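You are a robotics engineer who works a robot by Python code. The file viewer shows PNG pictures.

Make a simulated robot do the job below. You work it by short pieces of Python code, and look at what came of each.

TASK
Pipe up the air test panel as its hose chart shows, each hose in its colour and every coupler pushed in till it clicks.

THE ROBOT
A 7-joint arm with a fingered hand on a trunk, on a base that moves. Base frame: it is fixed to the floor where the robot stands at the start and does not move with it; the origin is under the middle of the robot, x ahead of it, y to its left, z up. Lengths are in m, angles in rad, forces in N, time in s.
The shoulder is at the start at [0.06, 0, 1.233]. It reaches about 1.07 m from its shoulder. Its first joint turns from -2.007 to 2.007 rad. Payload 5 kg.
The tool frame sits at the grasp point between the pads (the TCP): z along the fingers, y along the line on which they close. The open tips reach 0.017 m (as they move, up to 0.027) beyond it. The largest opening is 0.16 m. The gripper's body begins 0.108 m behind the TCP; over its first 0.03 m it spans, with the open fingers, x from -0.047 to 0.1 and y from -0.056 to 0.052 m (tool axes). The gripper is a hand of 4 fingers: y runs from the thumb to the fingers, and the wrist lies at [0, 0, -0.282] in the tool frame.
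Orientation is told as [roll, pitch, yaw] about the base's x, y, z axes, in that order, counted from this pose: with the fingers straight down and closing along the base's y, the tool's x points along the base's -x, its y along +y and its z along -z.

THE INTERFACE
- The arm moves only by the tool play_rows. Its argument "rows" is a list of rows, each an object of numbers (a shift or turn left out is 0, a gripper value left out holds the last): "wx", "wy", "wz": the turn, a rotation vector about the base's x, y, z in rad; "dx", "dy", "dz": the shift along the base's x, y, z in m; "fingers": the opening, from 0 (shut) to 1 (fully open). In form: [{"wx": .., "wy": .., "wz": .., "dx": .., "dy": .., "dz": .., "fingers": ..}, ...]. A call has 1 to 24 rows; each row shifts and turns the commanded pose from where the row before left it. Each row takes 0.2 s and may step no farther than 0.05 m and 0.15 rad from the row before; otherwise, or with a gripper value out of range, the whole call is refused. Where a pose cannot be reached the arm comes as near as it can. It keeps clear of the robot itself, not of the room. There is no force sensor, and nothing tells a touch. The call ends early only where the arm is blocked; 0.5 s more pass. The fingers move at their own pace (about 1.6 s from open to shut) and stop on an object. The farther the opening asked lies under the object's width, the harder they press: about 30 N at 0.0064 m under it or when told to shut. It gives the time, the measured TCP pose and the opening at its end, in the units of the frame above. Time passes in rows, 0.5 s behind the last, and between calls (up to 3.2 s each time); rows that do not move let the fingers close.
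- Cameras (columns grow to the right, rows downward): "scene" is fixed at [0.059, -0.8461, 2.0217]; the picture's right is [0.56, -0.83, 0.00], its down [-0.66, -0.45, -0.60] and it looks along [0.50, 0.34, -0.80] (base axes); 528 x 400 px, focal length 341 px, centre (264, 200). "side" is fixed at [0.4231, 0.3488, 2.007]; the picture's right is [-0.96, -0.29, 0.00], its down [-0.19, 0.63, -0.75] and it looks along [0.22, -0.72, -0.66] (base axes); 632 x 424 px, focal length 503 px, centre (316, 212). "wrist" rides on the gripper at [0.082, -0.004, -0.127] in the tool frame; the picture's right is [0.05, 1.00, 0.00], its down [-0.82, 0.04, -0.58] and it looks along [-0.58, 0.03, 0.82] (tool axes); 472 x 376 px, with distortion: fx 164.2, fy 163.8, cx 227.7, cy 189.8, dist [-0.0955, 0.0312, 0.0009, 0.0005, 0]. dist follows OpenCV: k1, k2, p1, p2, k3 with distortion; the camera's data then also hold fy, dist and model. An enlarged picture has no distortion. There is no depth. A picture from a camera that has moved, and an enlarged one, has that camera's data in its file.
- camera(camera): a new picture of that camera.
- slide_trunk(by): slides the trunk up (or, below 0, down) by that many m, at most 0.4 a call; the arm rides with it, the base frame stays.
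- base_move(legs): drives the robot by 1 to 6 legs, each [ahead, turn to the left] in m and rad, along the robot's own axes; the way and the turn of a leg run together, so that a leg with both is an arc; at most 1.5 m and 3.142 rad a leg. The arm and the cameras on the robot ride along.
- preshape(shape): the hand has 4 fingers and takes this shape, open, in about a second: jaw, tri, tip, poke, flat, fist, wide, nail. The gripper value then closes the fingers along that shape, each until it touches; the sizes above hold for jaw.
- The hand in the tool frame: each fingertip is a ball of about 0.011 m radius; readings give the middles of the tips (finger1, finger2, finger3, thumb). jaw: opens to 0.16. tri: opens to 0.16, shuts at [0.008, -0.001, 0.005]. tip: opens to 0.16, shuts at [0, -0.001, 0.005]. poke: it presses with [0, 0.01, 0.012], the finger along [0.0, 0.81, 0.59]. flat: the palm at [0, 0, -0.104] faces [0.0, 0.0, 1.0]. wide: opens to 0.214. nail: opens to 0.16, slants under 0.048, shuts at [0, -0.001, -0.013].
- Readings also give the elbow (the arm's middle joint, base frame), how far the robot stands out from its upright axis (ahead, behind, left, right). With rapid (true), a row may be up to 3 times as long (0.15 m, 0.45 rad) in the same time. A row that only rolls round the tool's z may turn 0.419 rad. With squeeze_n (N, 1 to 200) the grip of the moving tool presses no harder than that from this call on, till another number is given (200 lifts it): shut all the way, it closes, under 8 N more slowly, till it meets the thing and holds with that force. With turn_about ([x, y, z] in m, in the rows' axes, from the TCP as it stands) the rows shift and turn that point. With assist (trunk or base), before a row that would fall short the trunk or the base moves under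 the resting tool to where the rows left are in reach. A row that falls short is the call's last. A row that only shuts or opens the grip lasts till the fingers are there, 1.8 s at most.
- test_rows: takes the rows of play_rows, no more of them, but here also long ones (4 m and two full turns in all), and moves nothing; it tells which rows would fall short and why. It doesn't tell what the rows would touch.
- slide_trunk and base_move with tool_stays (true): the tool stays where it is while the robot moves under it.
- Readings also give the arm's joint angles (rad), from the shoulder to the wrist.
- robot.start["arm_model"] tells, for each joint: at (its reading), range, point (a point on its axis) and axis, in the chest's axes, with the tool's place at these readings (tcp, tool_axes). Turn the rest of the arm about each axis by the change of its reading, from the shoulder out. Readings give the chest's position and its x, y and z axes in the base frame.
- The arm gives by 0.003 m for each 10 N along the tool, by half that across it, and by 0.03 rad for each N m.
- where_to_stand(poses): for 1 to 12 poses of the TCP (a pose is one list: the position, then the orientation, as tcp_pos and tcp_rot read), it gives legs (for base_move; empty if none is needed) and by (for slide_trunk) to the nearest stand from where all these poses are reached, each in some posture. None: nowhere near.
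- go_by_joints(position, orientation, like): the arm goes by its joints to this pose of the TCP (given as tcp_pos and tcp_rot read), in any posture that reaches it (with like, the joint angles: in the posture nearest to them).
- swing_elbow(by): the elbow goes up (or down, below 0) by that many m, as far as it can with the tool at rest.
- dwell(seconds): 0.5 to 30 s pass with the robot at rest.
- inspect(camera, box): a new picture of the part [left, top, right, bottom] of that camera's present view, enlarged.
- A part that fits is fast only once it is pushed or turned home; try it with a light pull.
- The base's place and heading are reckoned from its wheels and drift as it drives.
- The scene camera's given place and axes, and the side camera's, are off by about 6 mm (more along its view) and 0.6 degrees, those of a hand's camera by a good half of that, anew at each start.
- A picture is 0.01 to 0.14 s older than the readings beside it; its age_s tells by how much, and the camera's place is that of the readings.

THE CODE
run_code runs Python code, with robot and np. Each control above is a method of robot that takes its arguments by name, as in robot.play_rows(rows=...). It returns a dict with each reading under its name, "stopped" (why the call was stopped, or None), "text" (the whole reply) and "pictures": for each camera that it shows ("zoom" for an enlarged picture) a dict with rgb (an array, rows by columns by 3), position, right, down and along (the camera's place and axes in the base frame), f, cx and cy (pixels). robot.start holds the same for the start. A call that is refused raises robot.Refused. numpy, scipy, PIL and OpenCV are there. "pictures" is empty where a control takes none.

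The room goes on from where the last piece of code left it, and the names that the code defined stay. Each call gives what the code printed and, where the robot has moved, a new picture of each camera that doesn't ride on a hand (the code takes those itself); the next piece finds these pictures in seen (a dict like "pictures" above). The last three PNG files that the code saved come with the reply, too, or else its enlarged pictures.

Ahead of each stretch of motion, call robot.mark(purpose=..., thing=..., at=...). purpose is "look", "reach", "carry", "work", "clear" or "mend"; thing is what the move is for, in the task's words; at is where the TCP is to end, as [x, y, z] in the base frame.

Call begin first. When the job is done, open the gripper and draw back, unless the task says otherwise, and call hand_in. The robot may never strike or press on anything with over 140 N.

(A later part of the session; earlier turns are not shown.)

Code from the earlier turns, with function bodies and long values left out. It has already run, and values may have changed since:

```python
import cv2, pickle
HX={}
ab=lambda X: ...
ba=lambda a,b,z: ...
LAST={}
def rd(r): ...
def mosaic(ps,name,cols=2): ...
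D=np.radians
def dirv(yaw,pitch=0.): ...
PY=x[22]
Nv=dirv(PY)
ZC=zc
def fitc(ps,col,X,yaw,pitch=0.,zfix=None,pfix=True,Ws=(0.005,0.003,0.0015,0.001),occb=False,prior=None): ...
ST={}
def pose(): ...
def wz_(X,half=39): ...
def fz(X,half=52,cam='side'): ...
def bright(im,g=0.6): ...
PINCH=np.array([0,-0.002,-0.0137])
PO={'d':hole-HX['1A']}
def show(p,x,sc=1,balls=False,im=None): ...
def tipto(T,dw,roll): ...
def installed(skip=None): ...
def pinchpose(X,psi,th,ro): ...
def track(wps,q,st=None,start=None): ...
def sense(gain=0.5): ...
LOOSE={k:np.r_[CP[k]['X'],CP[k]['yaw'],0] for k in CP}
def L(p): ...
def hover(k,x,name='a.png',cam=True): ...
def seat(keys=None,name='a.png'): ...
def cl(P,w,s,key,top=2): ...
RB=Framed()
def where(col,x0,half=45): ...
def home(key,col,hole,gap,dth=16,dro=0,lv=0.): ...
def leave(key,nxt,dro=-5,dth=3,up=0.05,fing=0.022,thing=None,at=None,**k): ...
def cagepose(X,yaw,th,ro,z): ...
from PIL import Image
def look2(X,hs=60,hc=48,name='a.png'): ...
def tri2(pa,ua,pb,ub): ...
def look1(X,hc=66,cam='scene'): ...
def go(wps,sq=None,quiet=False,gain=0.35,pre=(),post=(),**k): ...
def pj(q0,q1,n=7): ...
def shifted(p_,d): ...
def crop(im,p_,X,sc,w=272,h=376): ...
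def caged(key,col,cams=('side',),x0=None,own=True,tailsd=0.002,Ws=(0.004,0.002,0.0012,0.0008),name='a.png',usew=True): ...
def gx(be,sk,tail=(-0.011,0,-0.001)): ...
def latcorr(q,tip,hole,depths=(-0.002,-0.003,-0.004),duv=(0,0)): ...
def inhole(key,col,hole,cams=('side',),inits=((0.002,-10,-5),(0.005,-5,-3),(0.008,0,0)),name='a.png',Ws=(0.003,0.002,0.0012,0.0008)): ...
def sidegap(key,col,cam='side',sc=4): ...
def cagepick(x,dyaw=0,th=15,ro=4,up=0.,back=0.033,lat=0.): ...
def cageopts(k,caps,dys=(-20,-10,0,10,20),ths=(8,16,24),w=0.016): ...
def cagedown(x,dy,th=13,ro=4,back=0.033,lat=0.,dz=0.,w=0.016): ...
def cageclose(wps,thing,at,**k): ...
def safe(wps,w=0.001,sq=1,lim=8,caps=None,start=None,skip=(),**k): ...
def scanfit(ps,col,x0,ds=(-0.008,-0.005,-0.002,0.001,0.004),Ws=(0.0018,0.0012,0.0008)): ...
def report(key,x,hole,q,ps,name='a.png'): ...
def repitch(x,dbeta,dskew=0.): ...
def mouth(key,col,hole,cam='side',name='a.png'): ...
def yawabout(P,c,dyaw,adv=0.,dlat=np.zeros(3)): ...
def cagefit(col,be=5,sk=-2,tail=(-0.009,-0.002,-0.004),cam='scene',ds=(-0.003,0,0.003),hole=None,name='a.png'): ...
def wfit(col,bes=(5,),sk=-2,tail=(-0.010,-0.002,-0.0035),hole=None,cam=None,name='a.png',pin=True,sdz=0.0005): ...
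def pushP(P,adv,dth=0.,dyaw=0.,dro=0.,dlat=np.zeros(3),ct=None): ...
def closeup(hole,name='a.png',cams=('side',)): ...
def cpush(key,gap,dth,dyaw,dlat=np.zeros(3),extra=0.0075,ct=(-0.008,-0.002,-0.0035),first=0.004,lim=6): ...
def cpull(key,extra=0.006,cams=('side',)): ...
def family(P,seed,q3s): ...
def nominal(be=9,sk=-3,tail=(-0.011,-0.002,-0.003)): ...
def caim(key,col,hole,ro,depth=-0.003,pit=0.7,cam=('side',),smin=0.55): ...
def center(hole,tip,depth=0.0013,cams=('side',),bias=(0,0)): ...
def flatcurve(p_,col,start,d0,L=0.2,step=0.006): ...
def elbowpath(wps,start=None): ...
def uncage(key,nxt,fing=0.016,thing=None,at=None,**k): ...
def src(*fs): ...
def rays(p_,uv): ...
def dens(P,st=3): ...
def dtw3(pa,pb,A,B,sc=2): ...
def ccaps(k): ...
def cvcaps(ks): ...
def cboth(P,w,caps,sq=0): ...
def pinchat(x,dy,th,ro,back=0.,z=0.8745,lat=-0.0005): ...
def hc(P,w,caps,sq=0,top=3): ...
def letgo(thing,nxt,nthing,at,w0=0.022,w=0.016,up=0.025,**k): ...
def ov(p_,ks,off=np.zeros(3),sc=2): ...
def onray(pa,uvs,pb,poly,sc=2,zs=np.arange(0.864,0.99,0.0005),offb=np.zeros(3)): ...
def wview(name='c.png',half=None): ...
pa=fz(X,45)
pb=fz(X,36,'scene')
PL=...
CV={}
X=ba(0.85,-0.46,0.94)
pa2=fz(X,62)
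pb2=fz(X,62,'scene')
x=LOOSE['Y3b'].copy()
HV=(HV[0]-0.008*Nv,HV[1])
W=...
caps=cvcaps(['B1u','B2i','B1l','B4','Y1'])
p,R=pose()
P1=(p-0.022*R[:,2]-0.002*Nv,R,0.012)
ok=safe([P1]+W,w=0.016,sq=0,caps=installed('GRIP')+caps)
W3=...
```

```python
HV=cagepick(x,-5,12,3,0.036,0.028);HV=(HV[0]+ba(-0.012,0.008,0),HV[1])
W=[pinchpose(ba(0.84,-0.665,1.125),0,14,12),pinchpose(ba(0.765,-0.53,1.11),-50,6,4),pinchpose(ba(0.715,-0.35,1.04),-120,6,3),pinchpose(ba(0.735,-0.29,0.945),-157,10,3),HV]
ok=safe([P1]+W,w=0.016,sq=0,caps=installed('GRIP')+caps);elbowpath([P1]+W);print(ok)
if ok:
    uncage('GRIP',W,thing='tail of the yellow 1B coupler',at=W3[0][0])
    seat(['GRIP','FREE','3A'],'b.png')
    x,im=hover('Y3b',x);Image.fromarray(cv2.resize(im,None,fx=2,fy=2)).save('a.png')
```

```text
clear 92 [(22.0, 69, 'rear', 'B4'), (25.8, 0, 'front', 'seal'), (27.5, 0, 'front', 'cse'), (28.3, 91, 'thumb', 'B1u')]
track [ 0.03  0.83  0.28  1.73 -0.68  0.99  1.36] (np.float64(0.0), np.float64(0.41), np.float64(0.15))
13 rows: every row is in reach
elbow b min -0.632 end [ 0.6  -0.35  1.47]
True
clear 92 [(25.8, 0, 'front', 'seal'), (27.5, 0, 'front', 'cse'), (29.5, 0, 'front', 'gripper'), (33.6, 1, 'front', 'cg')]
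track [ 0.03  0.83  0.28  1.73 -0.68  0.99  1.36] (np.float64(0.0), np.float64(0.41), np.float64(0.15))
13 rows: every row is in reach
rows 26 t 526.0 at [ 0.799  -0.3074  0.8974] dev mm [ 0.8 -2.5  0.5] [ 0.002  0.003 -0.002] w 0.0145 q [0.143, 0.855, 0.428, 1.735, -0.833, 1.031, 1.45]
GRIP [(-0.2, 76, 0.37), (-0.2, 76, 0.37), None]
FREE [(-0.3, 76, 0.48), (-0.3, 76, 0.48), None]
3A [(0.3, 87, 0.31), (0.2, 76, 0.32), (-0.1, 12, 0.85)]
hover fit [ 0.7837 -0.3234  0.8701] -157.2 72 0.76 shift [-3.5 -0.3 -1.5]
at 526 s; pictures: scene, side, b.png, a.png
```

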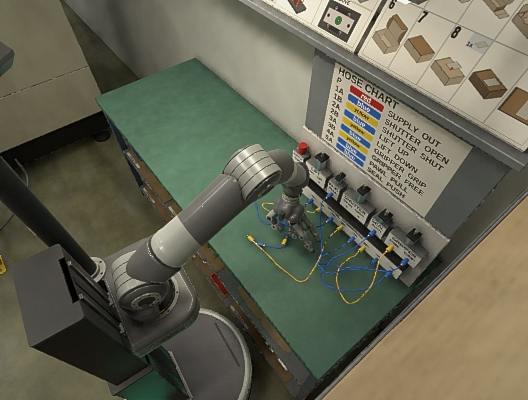

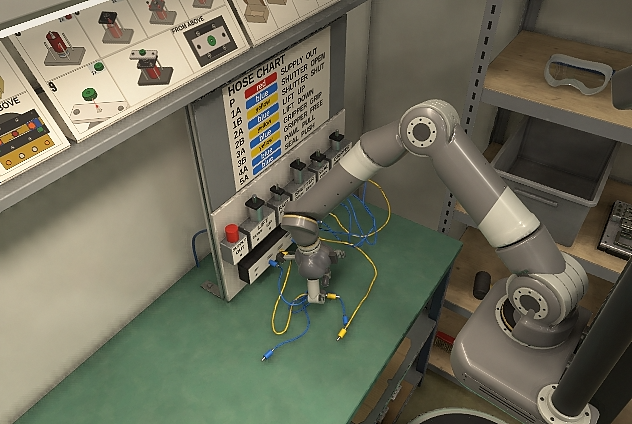

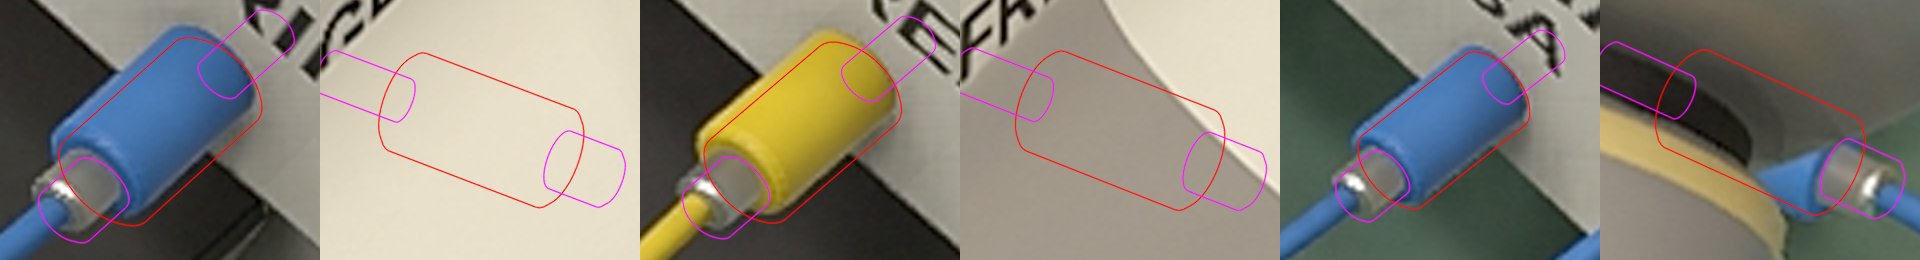

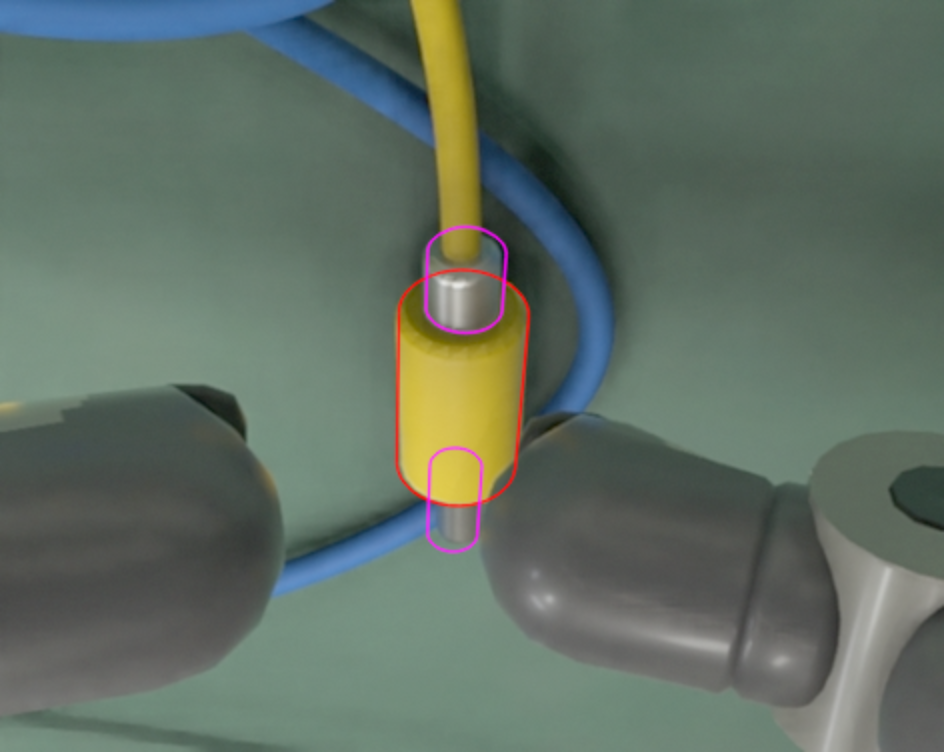

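```python
x[:3]=ba(0.7843,-0.3233,0.871);x[3]=PY+D(-155)
go([cagepick(x,-4,12,3,0.018,0.031)+(0.015,),cagepick(x,-4,12,3,0.0052,0.031)+(0.005,)],gain=0,post=[{}],fing=0.016)
p,R=pose();q=wz_(p+R@PINCH,55);Image.fromarray(cv2.resize(bright(show(q,x),.6),None,fx=2,fy=2,interpolation=cv2.INTER_CUBIC)).save('a.png');print(LAST['fingertips'])
ps=[fz(p+R@PINCH,22),fz(p+R@PINCH,18,'scene')];mosaic([bright(s['rgb'],.7) for s in ps],'b.png',2)
```

```text
rows 7 t 527.5 at [ 0.8107 -0.3137  0.8664] dev mm [-1.2  1.   0.2] [ 0.003  0.002 -0.007] w 0.0145 q [0.126, 0.93, 0.4, 1.682, -0.841, 1.002, 1.457]
[[0.0301, 0.1252, -0.0155], [0.0003, 0.0184, -0.0123], [-0.0298, 0.1239, -0.015], [-0.0001, -0.0214, -0.0131]]
at 527 s; pictures: scene, side, a.png, b.png
```

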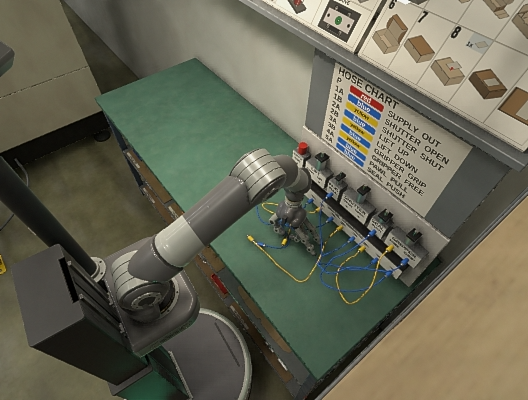

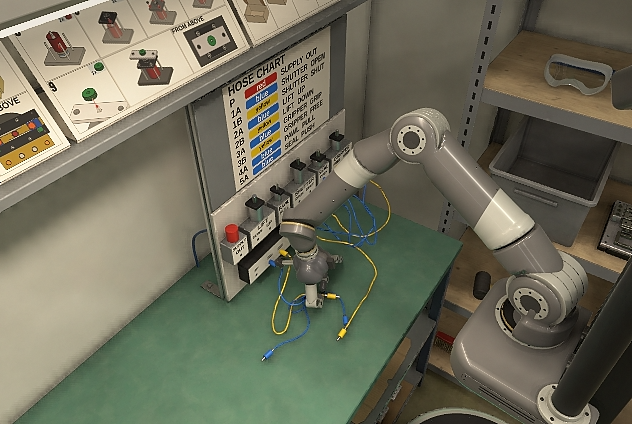

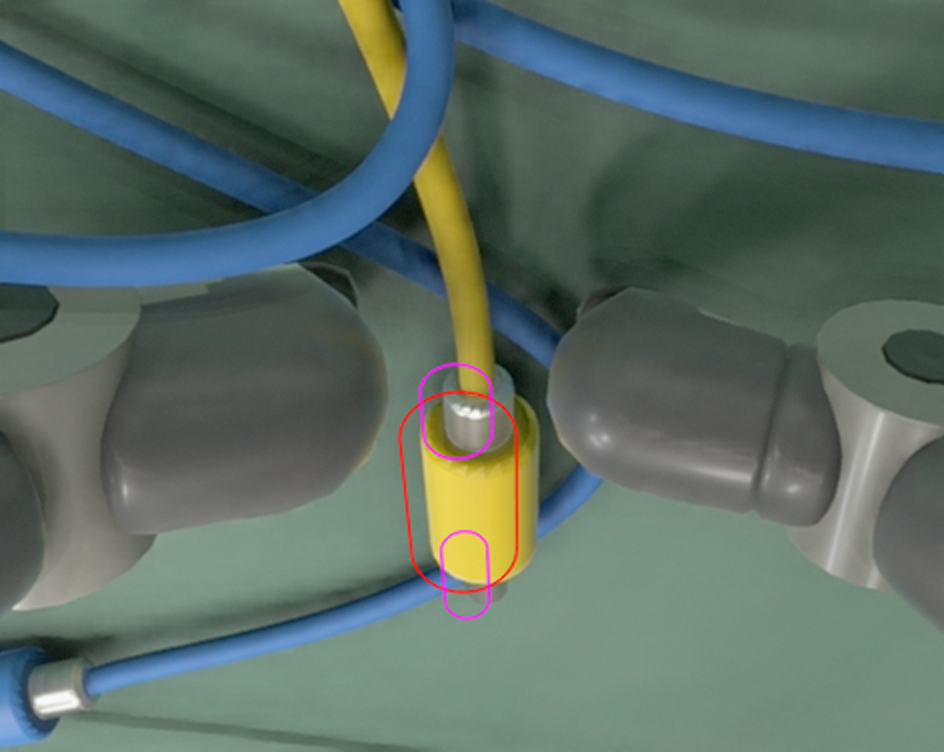

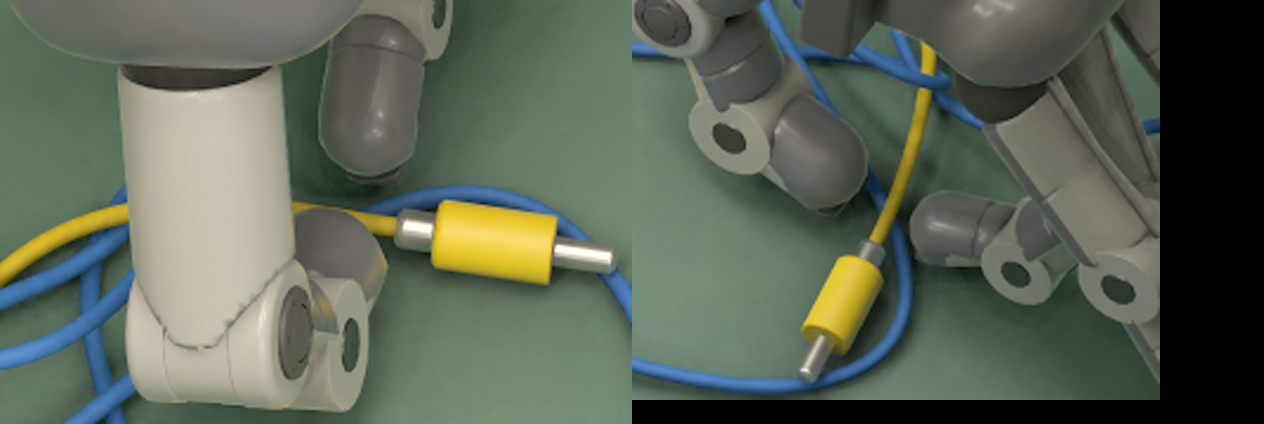

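```python
p,R=pose();Wc=[(p+[0,0,0.010],R,0.006),(p+ba(-0.025,-0.012,0.018),R,0.012)]
cageclose(Wc,'yellow hose from 1B to SHUTTER SHUT',W3[-1][0],post=[{}])
p,R=pose();ps=[fz(p+R@PINCH,30),fz(p+R@PINCH,24,'scene')];mosaic([bright(s['rgb'],.7) for s in ps],'b.png',2)
```

```text
rows 7 t 530.4 at [ 0.7856 -0.3256  0.8842] dev mm [-0.6  0.8 -1. ] [ 0.003 -0.001 -0.006] w 0.0002 q [0.173, 0.855, 0.417, 1.789, -0.843, 0.97, 1.471]
[[0.03, 0.0953, 0.0032], [0.0, 0.0069, -0.0098], [-0.0302, 0.0947, 0.0037], [0.0001, -0.0114, -0.0124]]
at 531 s; pictures: scene, side, a.png, b.png
```

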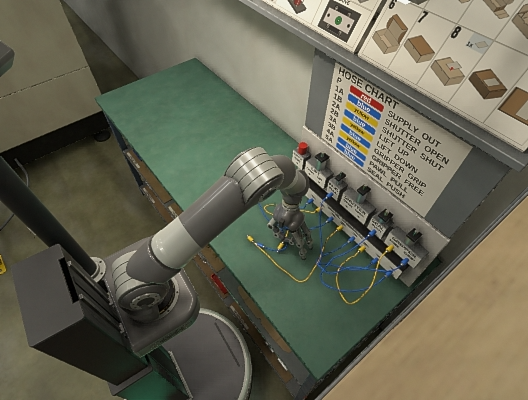

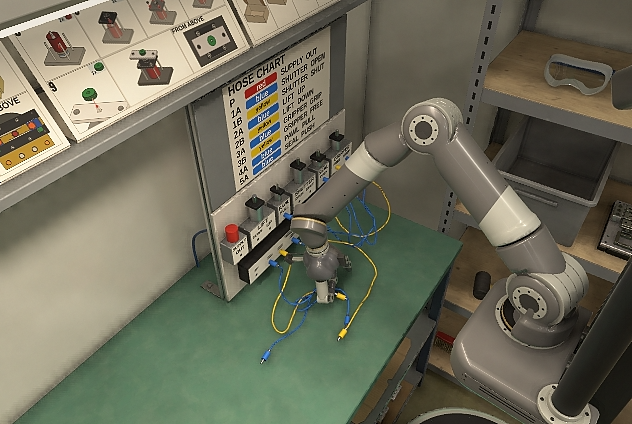

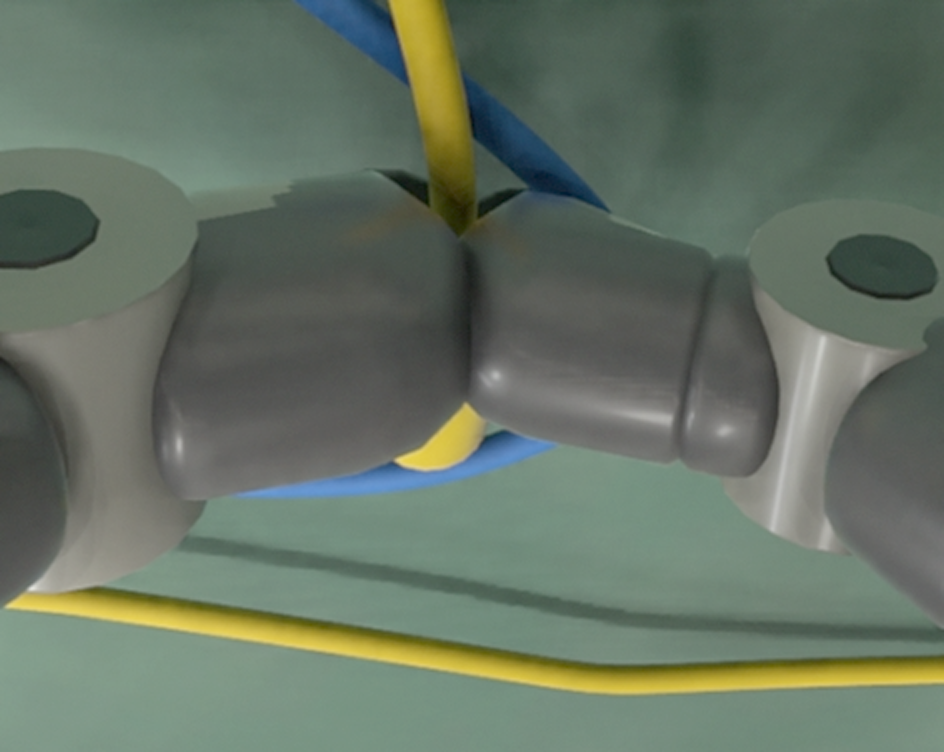

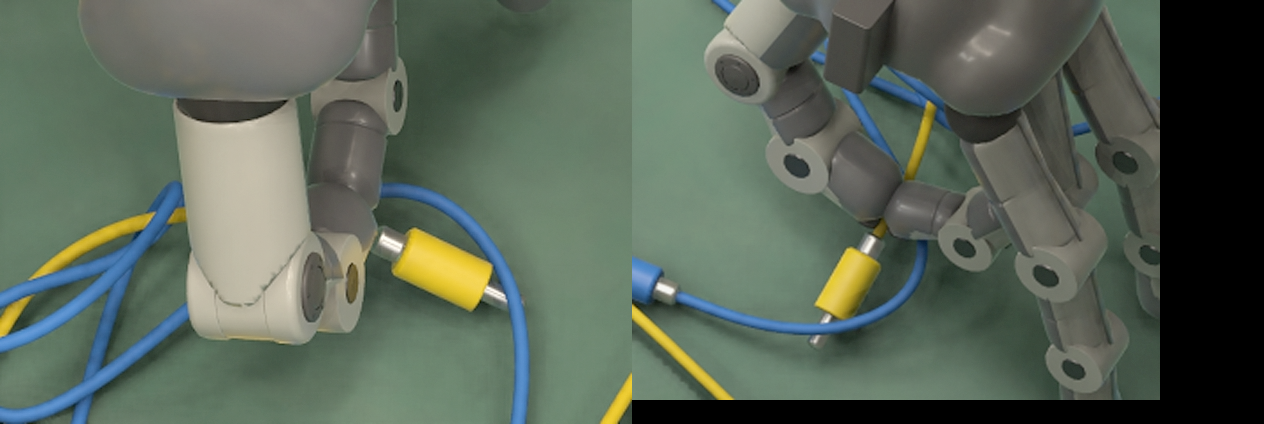

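```python
p,R=pose()
Wc=[(p+ba(0.0,0.0,0.022),R,0.010),pinchpose(ba(0.73,-0.36,0.925),-150,10,4)+(0.018,),pinchpose(ba(0.665,-0.40,0.925),-135,10,4)+(0.018,)]
if safe(Wc,vmax=0.03,skip=('thumb','finger','rear','front'),caps=installed()+cvcaps(['B4','Y1'])): go(Wc,gain=0.2,vmax=0.03,post=[{}])
wview('c.png',45);look2(ba(0.78,-0.28,0.88),80,62)
```

```text
clear 21 [(25.6, 10, 'front', 'Y1'), (28.4, 18, 'rear', 'Y1'), (45.6, 1, 'palm', 'B4')]
track [ 0.31  0.57  0.36  2.27 -0.94  0.62  1.27] (np.float64(0.0), np.float64(0.3), np.float64(0.11))
12 rows: every row is in reach
rows 13 t 533.3 at [ 0.6648 -0.4033  0.9117] dev mm [-2.8  2.1  0.1] [ 0.002 -0.001 -0.   ] w 0.0002 q [0.346, 0.567, 0.401, 2.285, -0.981, 0.628, 1.304]
at 534 s; pictures: scene, side, c.png, a.png, b.png
```

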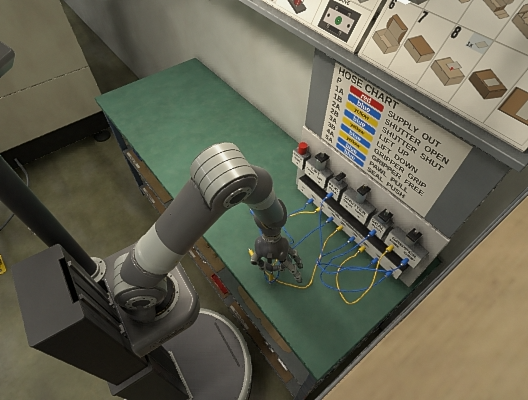

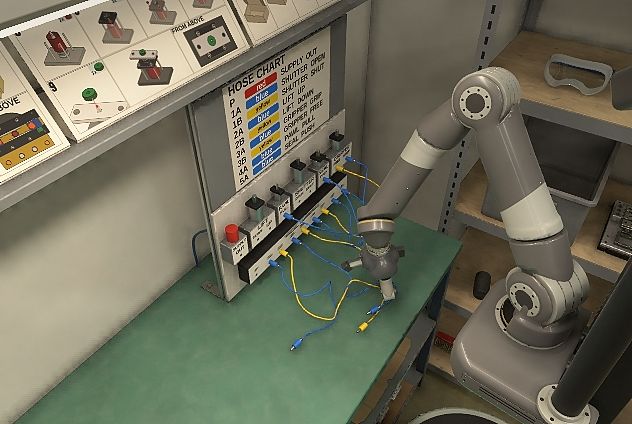

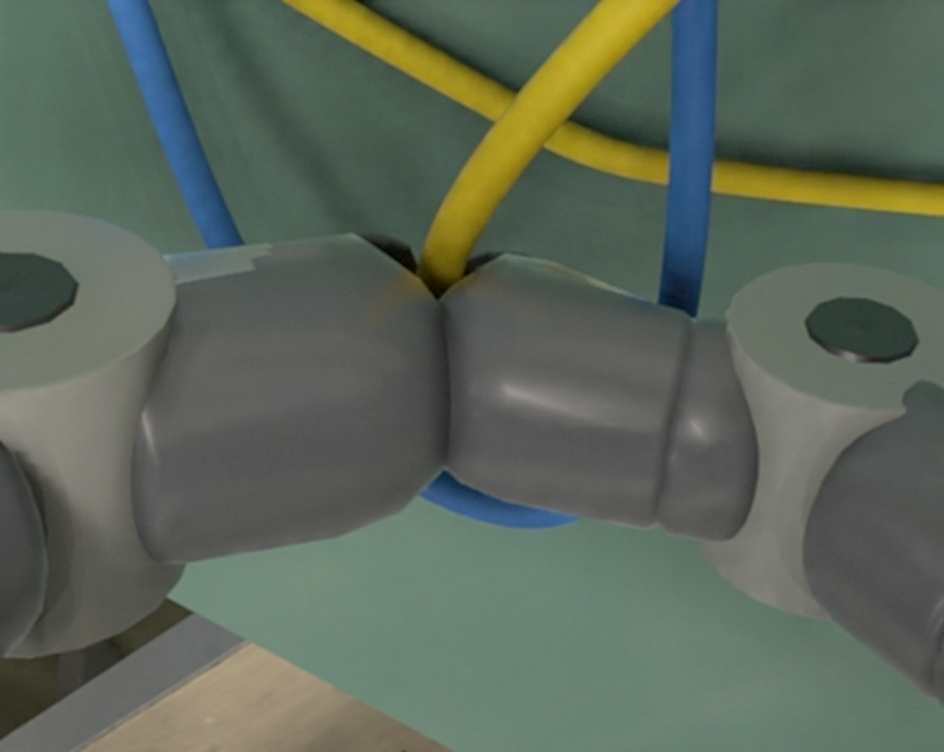

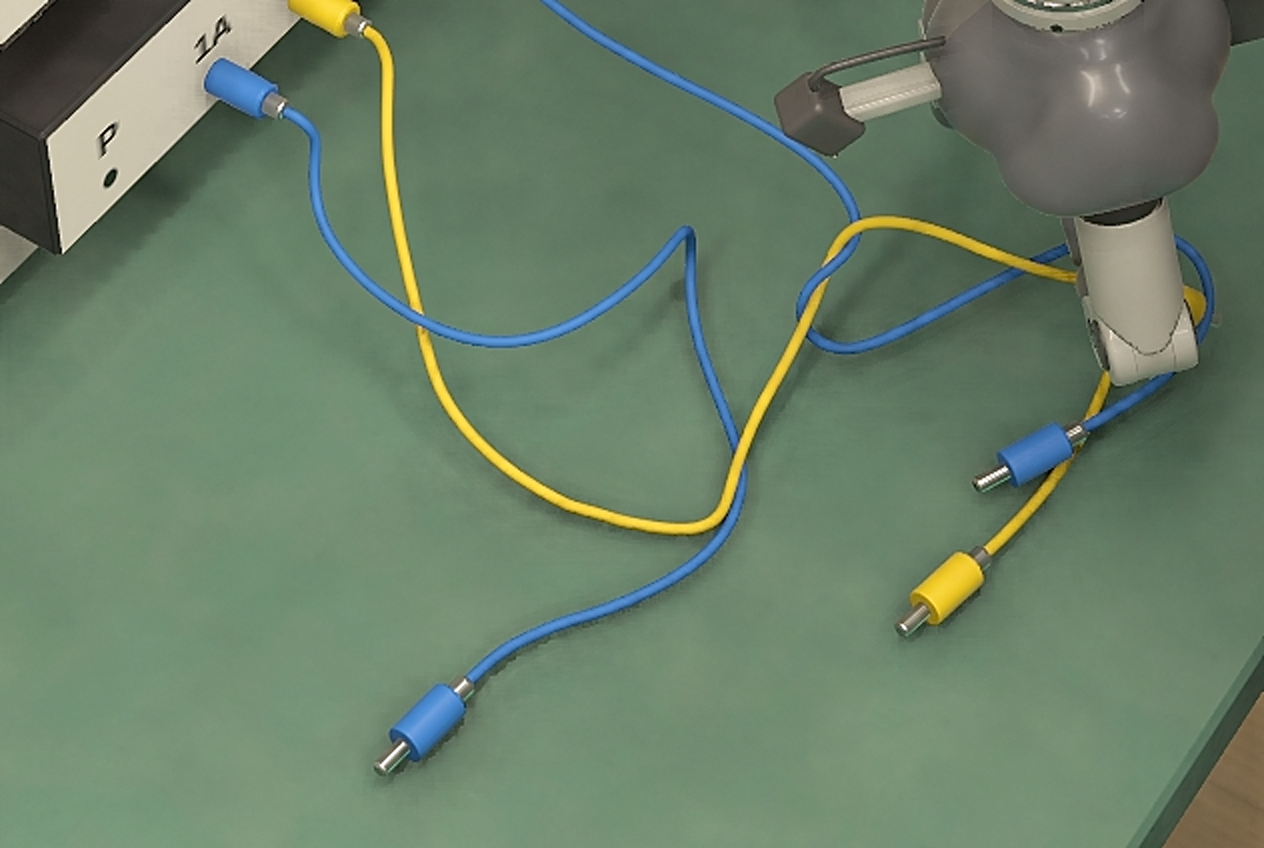

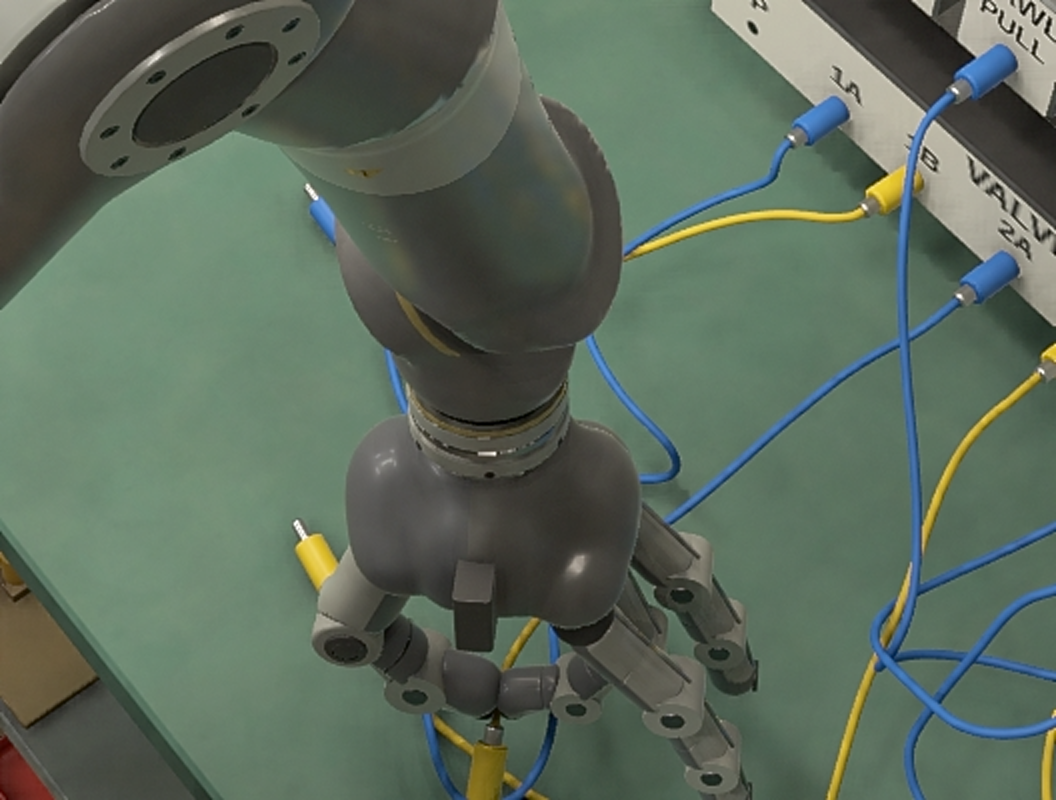

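```python
Wc=[pinchpose(ba(0.68,-0.405,0.965),-122,8,4)+(0.014,),pinchpose(ba(0.685,-0.42,0.99),-100,8,4)+(0.016,)]
if safe(Wc,vmax=0.03,skip=('thumb','finger','rear','front'),caps=installed()+cvcaps(['B4','Y1']),lim=4): go(Wc,gain=0.2,vmax=0.03,post=[{}])
wview('c.png',45);look2(ba(0.74,-0.34,0.91),70,62)
```

```text
clear 16 [(22.4, 12, 'front', 'B4'), (31.5, 0, 'rear', 'Y1')]
track [ 0.58  0.41  0.59  2.3  -0.91  0.64  0.54] (np.float64(0.0), np.float64(0.27), np.float64(0.12))
8 rows: every row is in reach
rows 9 t 535.6 at [ 0.6872 -0.4222  0.9767] dev mm [-1.9  0.9  0.5] [0.002 0.002 0.001] w 0.0002 q [0.609, 0.414, 0.618, 2.309, -0.934, 0.651, 0.557]
at 536 s; pictures: scene, side, c.png, a.png, b.png
```

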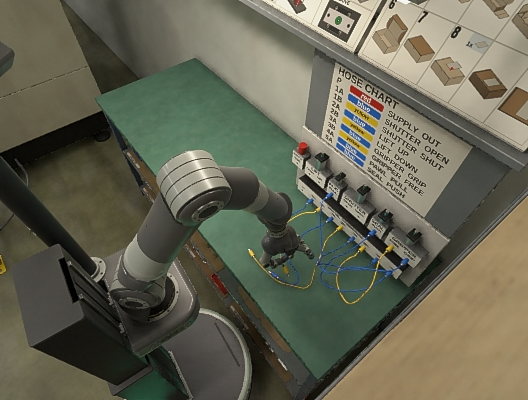

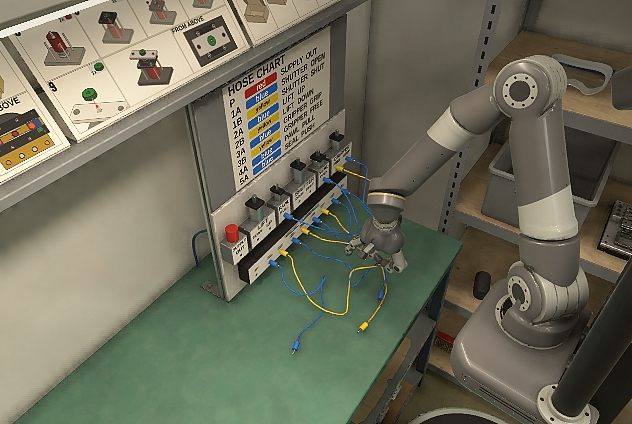

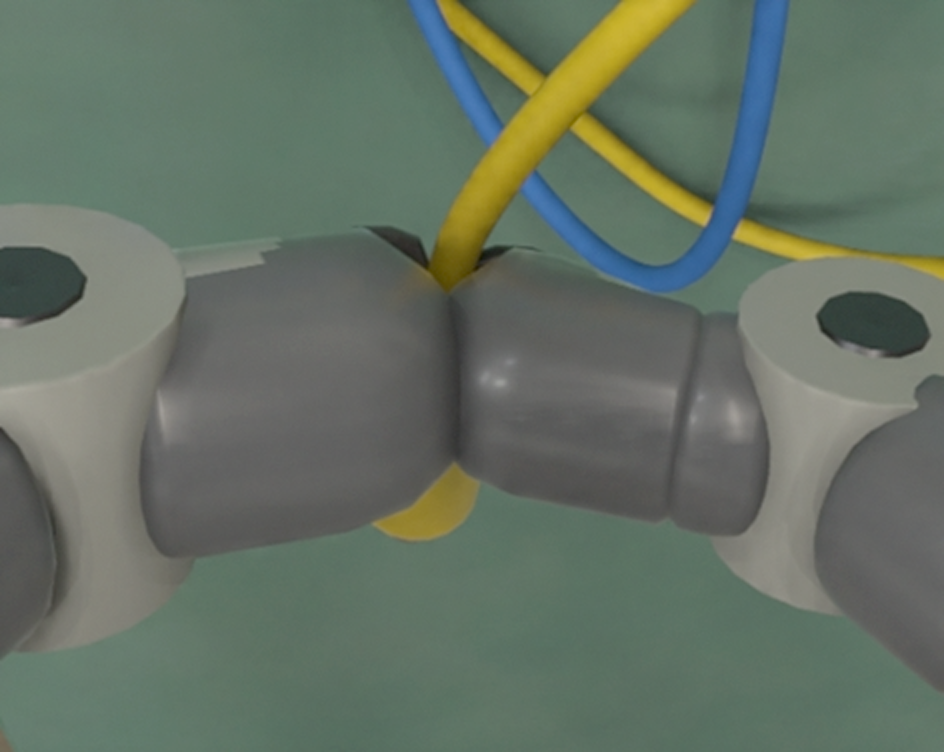

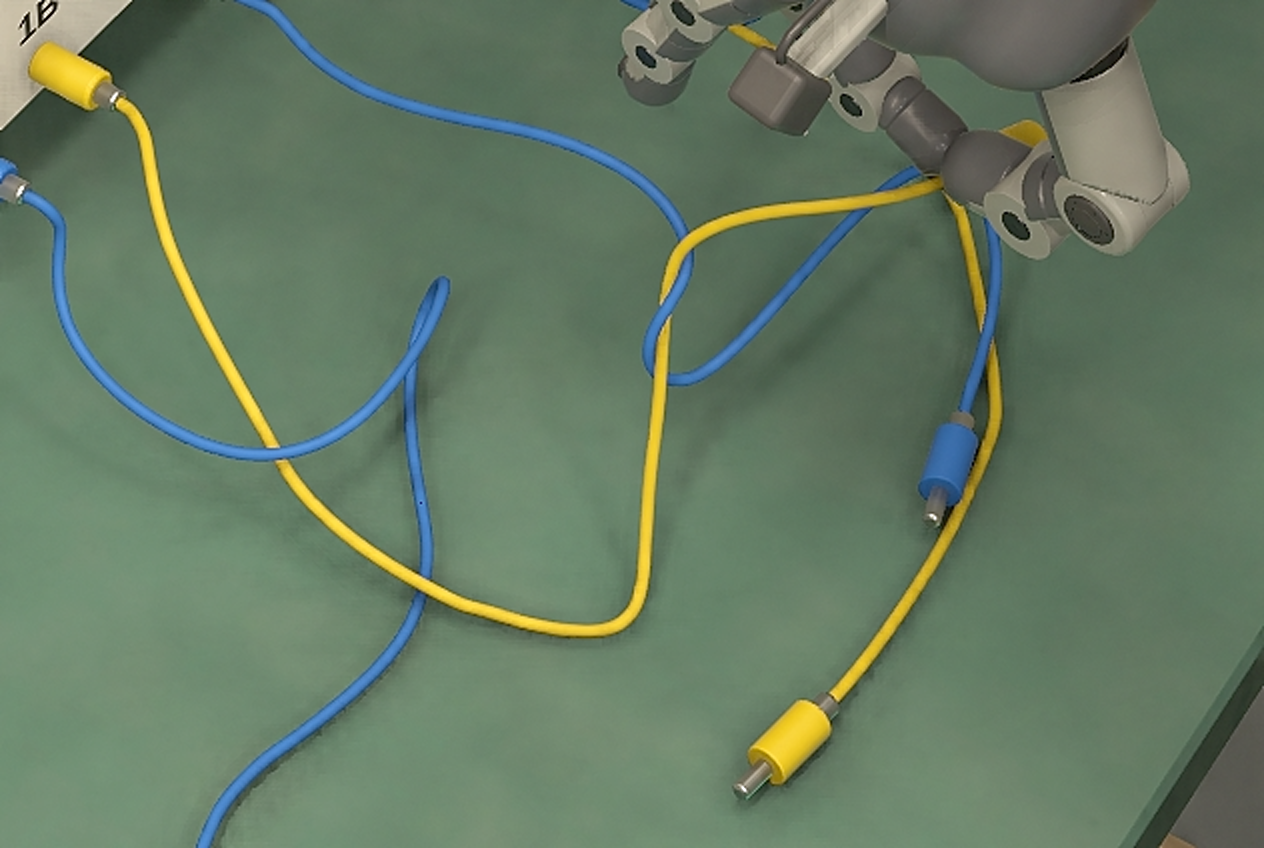

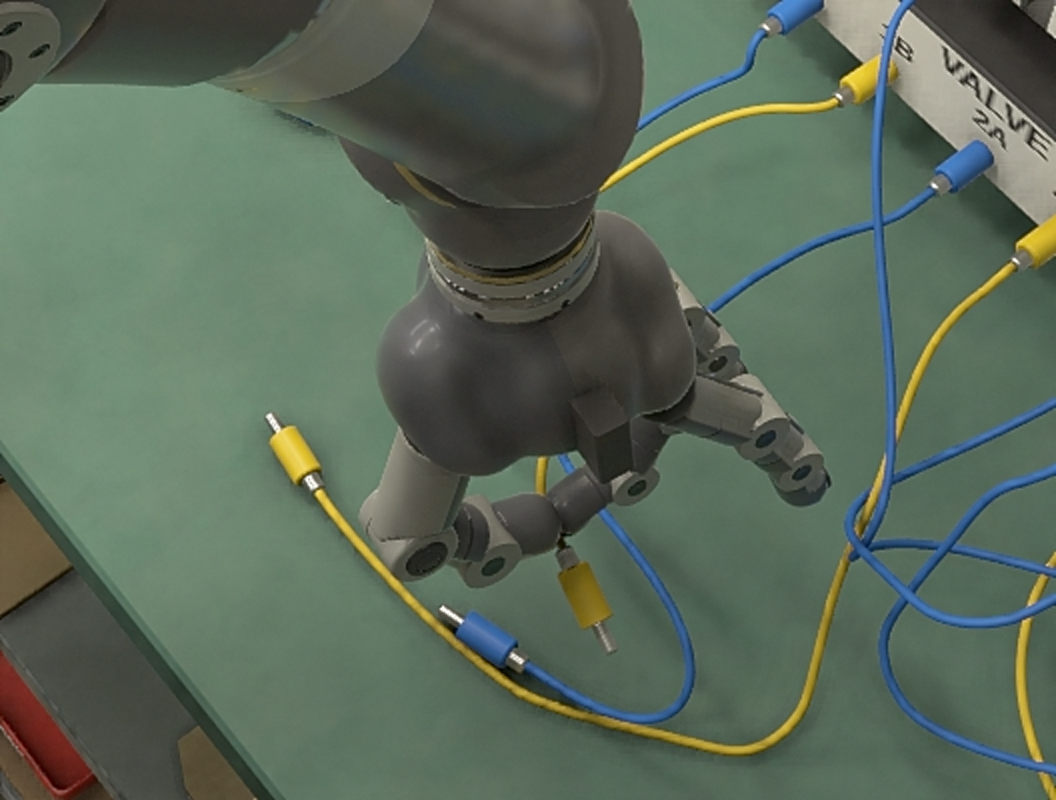

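```python
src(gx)
p,R=pose();x0=gx(33,-6,(-0.013,-0.002,0.0));ps=[shifted(fz(x0[:3],30,'scene'),PO['d']),shifted(fz(x0[:3],40),PO['d']),wz_(x0[:3],40)]
best=None
for be in(25,35,45):
    x0=gx(be,-6,(-0.013,-0.002,0.0))
    try: y,n,e=fitc(ps,'y',x0[:3],x0[3],x0[4],occb=True,pfix=False,Ws=(0.005,0.003,0.0015,0.001))
    except ValueError: continue
    dt=R.T@dirv(y[3],y[4]);print(be,'beta',round(np.degrees(np.arctan2(dt[2],-dt[0])),1),'skew',round(np.degrees(np.arcsin(dt[1])),1),'tail',np.round(1000*R.T@(y[:3]-0.02*dirv(y[3],y[4])-p),1),n,round(e,2))
    if best is None or n/(e+.3)>best[0]: best=(n/(e+.3),y)
y=best[1];mosaic([bright(show(s,y),.7) for s in ps],'a.png',3)
```

```text
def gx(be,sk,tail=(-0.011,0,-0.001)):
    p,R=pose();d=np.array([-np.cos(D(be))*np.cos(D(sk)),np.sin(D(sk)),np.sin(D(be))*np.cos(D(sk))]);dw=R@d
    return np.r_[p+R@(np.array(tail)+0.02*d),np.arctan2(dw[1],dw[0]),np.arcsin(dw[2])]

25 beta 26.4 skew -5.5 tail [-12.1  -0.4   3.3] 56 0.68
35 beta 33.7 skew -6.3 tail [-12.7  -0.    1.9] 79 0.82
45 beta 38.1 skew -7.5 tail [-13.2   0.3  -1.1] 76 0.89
at 536 s; pictures: a.png
```

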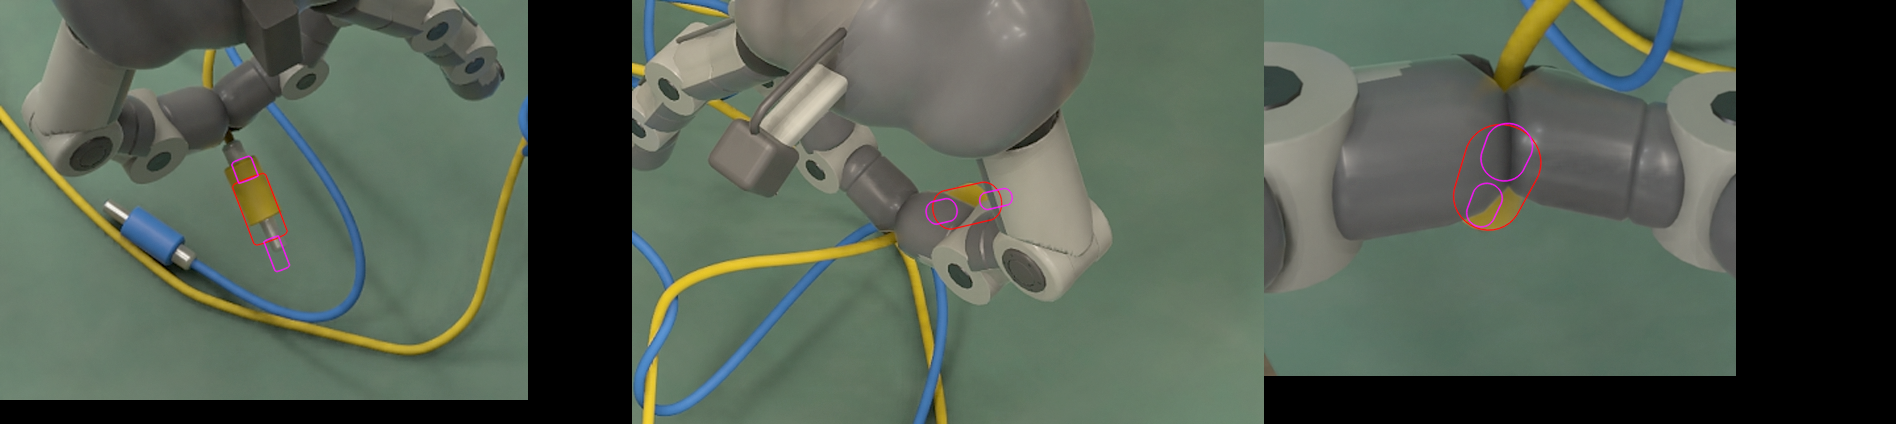

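```python
We=[pinchpose(ba(0.645,-0.51,0.94),-110,10,4)+(0.025,),pinchpose(ba(0.628,-0.538,0.903),-112,12,4)+(0.016,),pinchpose(ba(0.632,-0.528,0.884),-112,12,4)+(0.009,),pinchpose(ba(0.633,-0.526,0.8745),-112,12,4)+(0.005,)]
RB.mark(purpose='mend',thing='yellow 1B hose: grip it anew, coupler level',at=L(We[-1][0]))
elbowpath(We)
if safe(We,vmax=0.03,skip=('thumb','finger','rear','front'),caps=installed()+cvcaps(['B4','Y1']),lim=4): go(We,gain=0.2,vmax=0.03,post=[{}])
wview('c.png');look2(ba(0.72,-0.45,0.89),75,62)
```

```text
elbow b min -0.461 end [ 0.53 -0.45  1.51]
clear 25 [(16.8, 8, 'rear', 'B4'), (18.2, 2, 'front', 'B4'), (27.3, 12, 'rear', 'Y1')]
track [ 0.41  0.66  0.12  2.3  -1.31  0.35  1.09] (np.float64(0.0), np.float64(0.24), np.float64(0.15))
14 rows: every row is in reach
rows 15 t 538.7 at [ 0.6346 -0.53    0.8624] dev mm [-0.2 -1.1  5.7] [-0.011 -0.03  -0.005] w 0.0002 q [0.468, 0.644, 0.173, 2.334, -1.454, 0.353, 1.227]
at 539 s; pictures: scene, side, c.png, a.png, b.png
```

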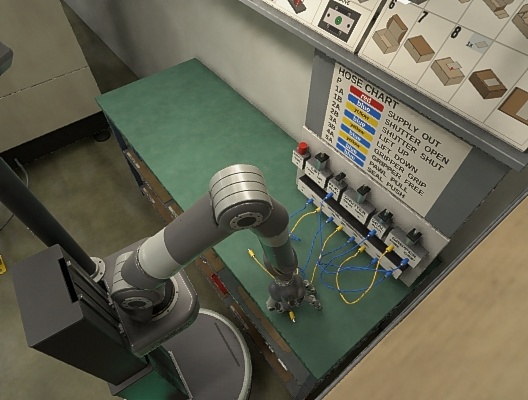

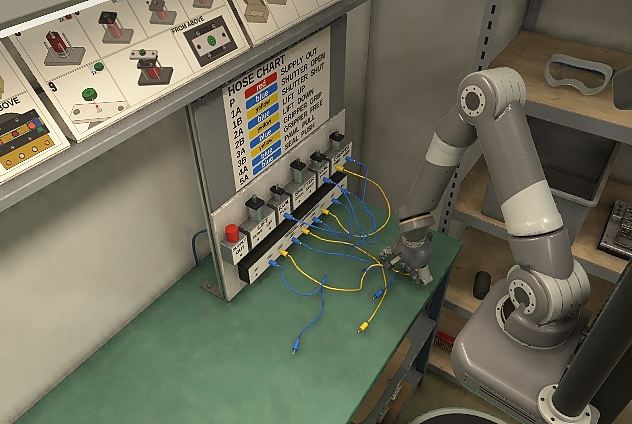

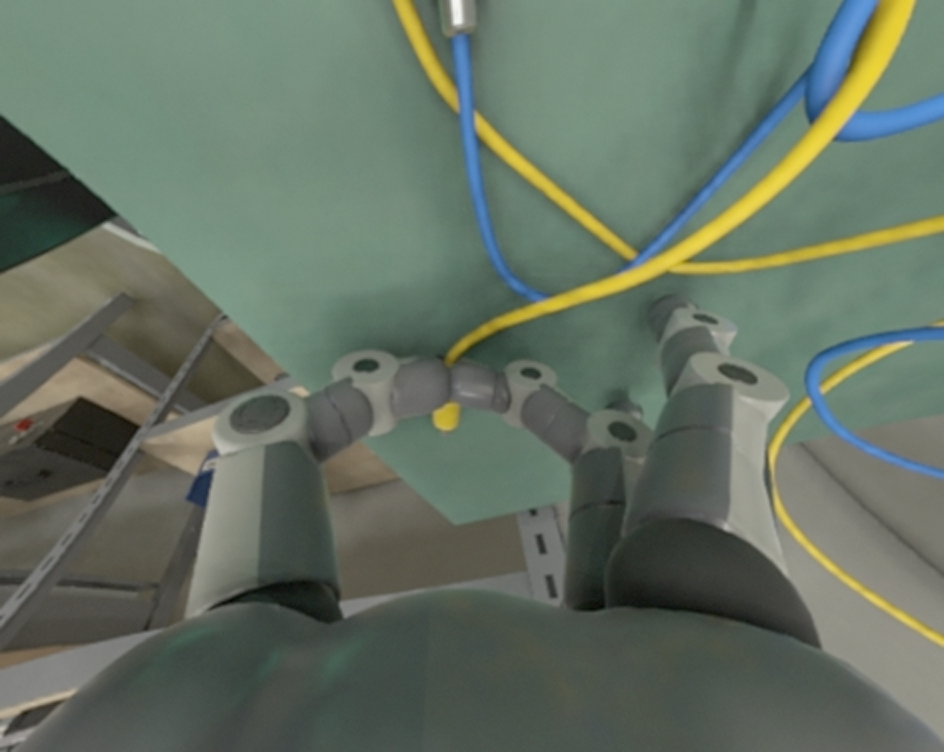

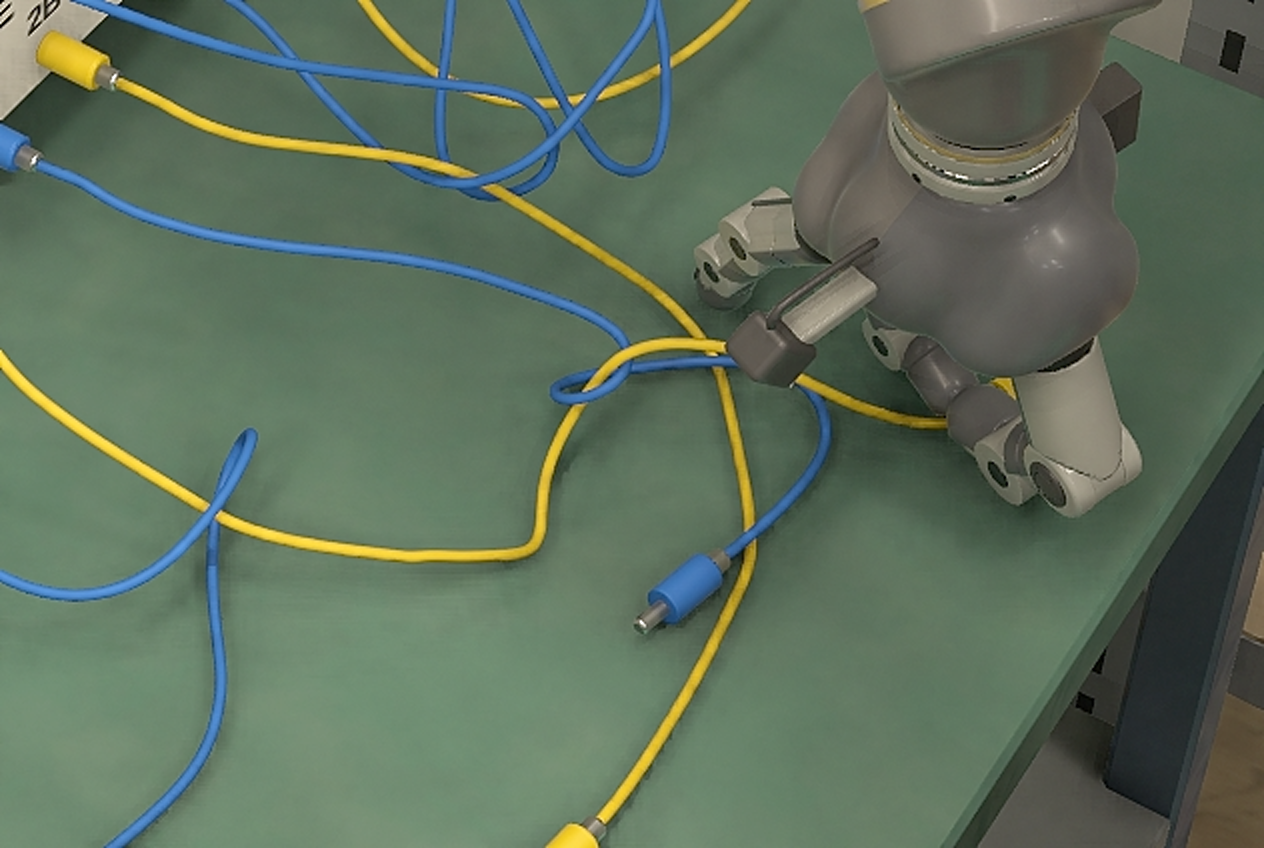

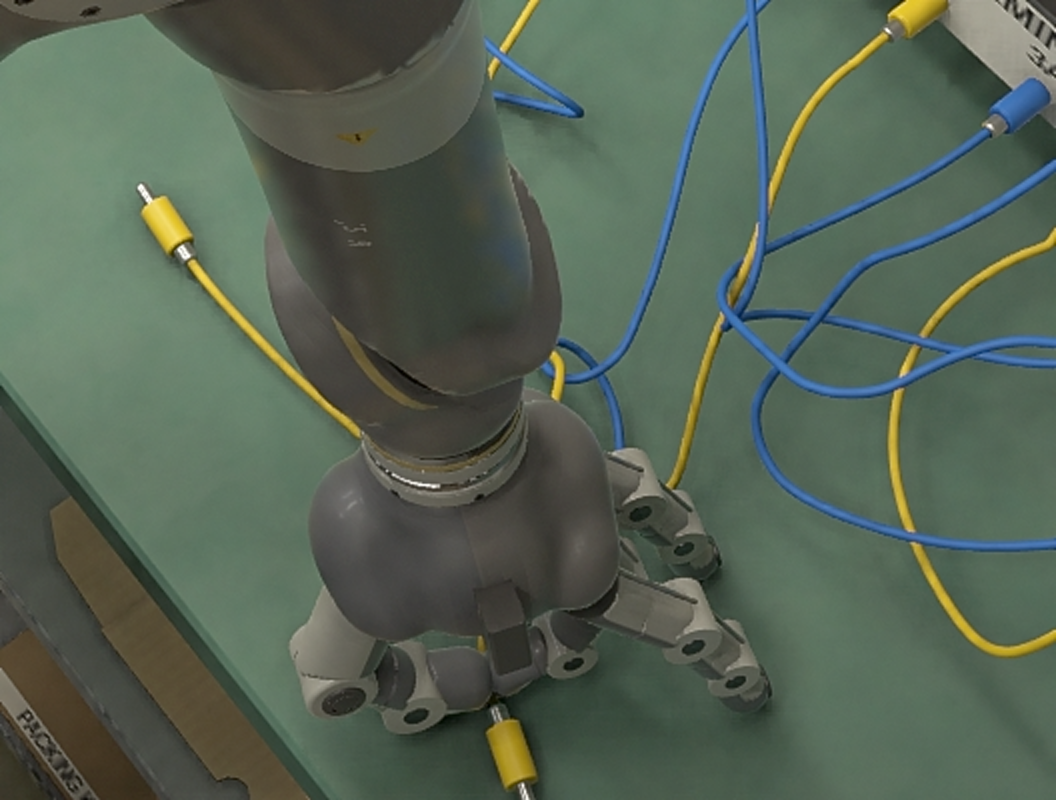

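```python
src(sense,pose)
rd(RB.play_rows(rows=[dict(fingers=0.012/0.16),{}],squeeze_n=30));sense(0.0)
print(ab(pose()[0]),np.round(1000*ab(ST['dev'][0]),1),np.round(ST['dev'][1],3),LAST['fingertips'])
p,R=pose();x=np.r_[(p+R@PINCH+0.031*dirv(PY+D(-115)))[:2],ZC+PO['d'][2],PY+D(-115),0]
q=wview('c.png',55)
```

```text
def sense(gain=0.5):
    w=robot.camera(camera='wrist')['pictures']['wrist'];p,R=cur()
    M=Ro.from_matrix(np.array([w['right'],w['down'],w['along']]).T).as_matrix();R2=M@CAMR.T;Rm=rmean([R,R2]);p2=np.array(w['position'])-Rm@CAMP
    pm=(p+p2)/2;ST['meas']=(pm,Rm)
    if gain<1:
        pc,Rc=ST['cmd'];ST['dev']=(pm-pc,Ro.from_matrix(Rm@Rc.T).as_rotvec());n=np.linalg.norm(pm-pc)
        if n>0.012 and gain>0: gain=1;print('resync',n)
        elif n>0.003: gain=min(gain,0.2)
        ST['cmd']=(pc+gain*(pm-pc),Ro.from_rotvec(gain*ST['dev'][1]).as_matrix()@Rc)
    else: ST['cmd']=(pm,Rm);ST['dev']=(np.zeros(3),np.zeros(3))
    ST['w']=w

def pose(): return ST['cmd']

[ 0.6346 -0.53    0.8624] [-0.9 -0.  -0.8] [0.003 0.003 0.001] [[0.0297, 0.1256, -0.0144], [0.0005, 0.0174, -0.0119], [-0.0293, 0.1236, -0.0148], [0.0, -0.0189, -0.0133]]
at 540 s; pictures: scene, side, c.png
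```

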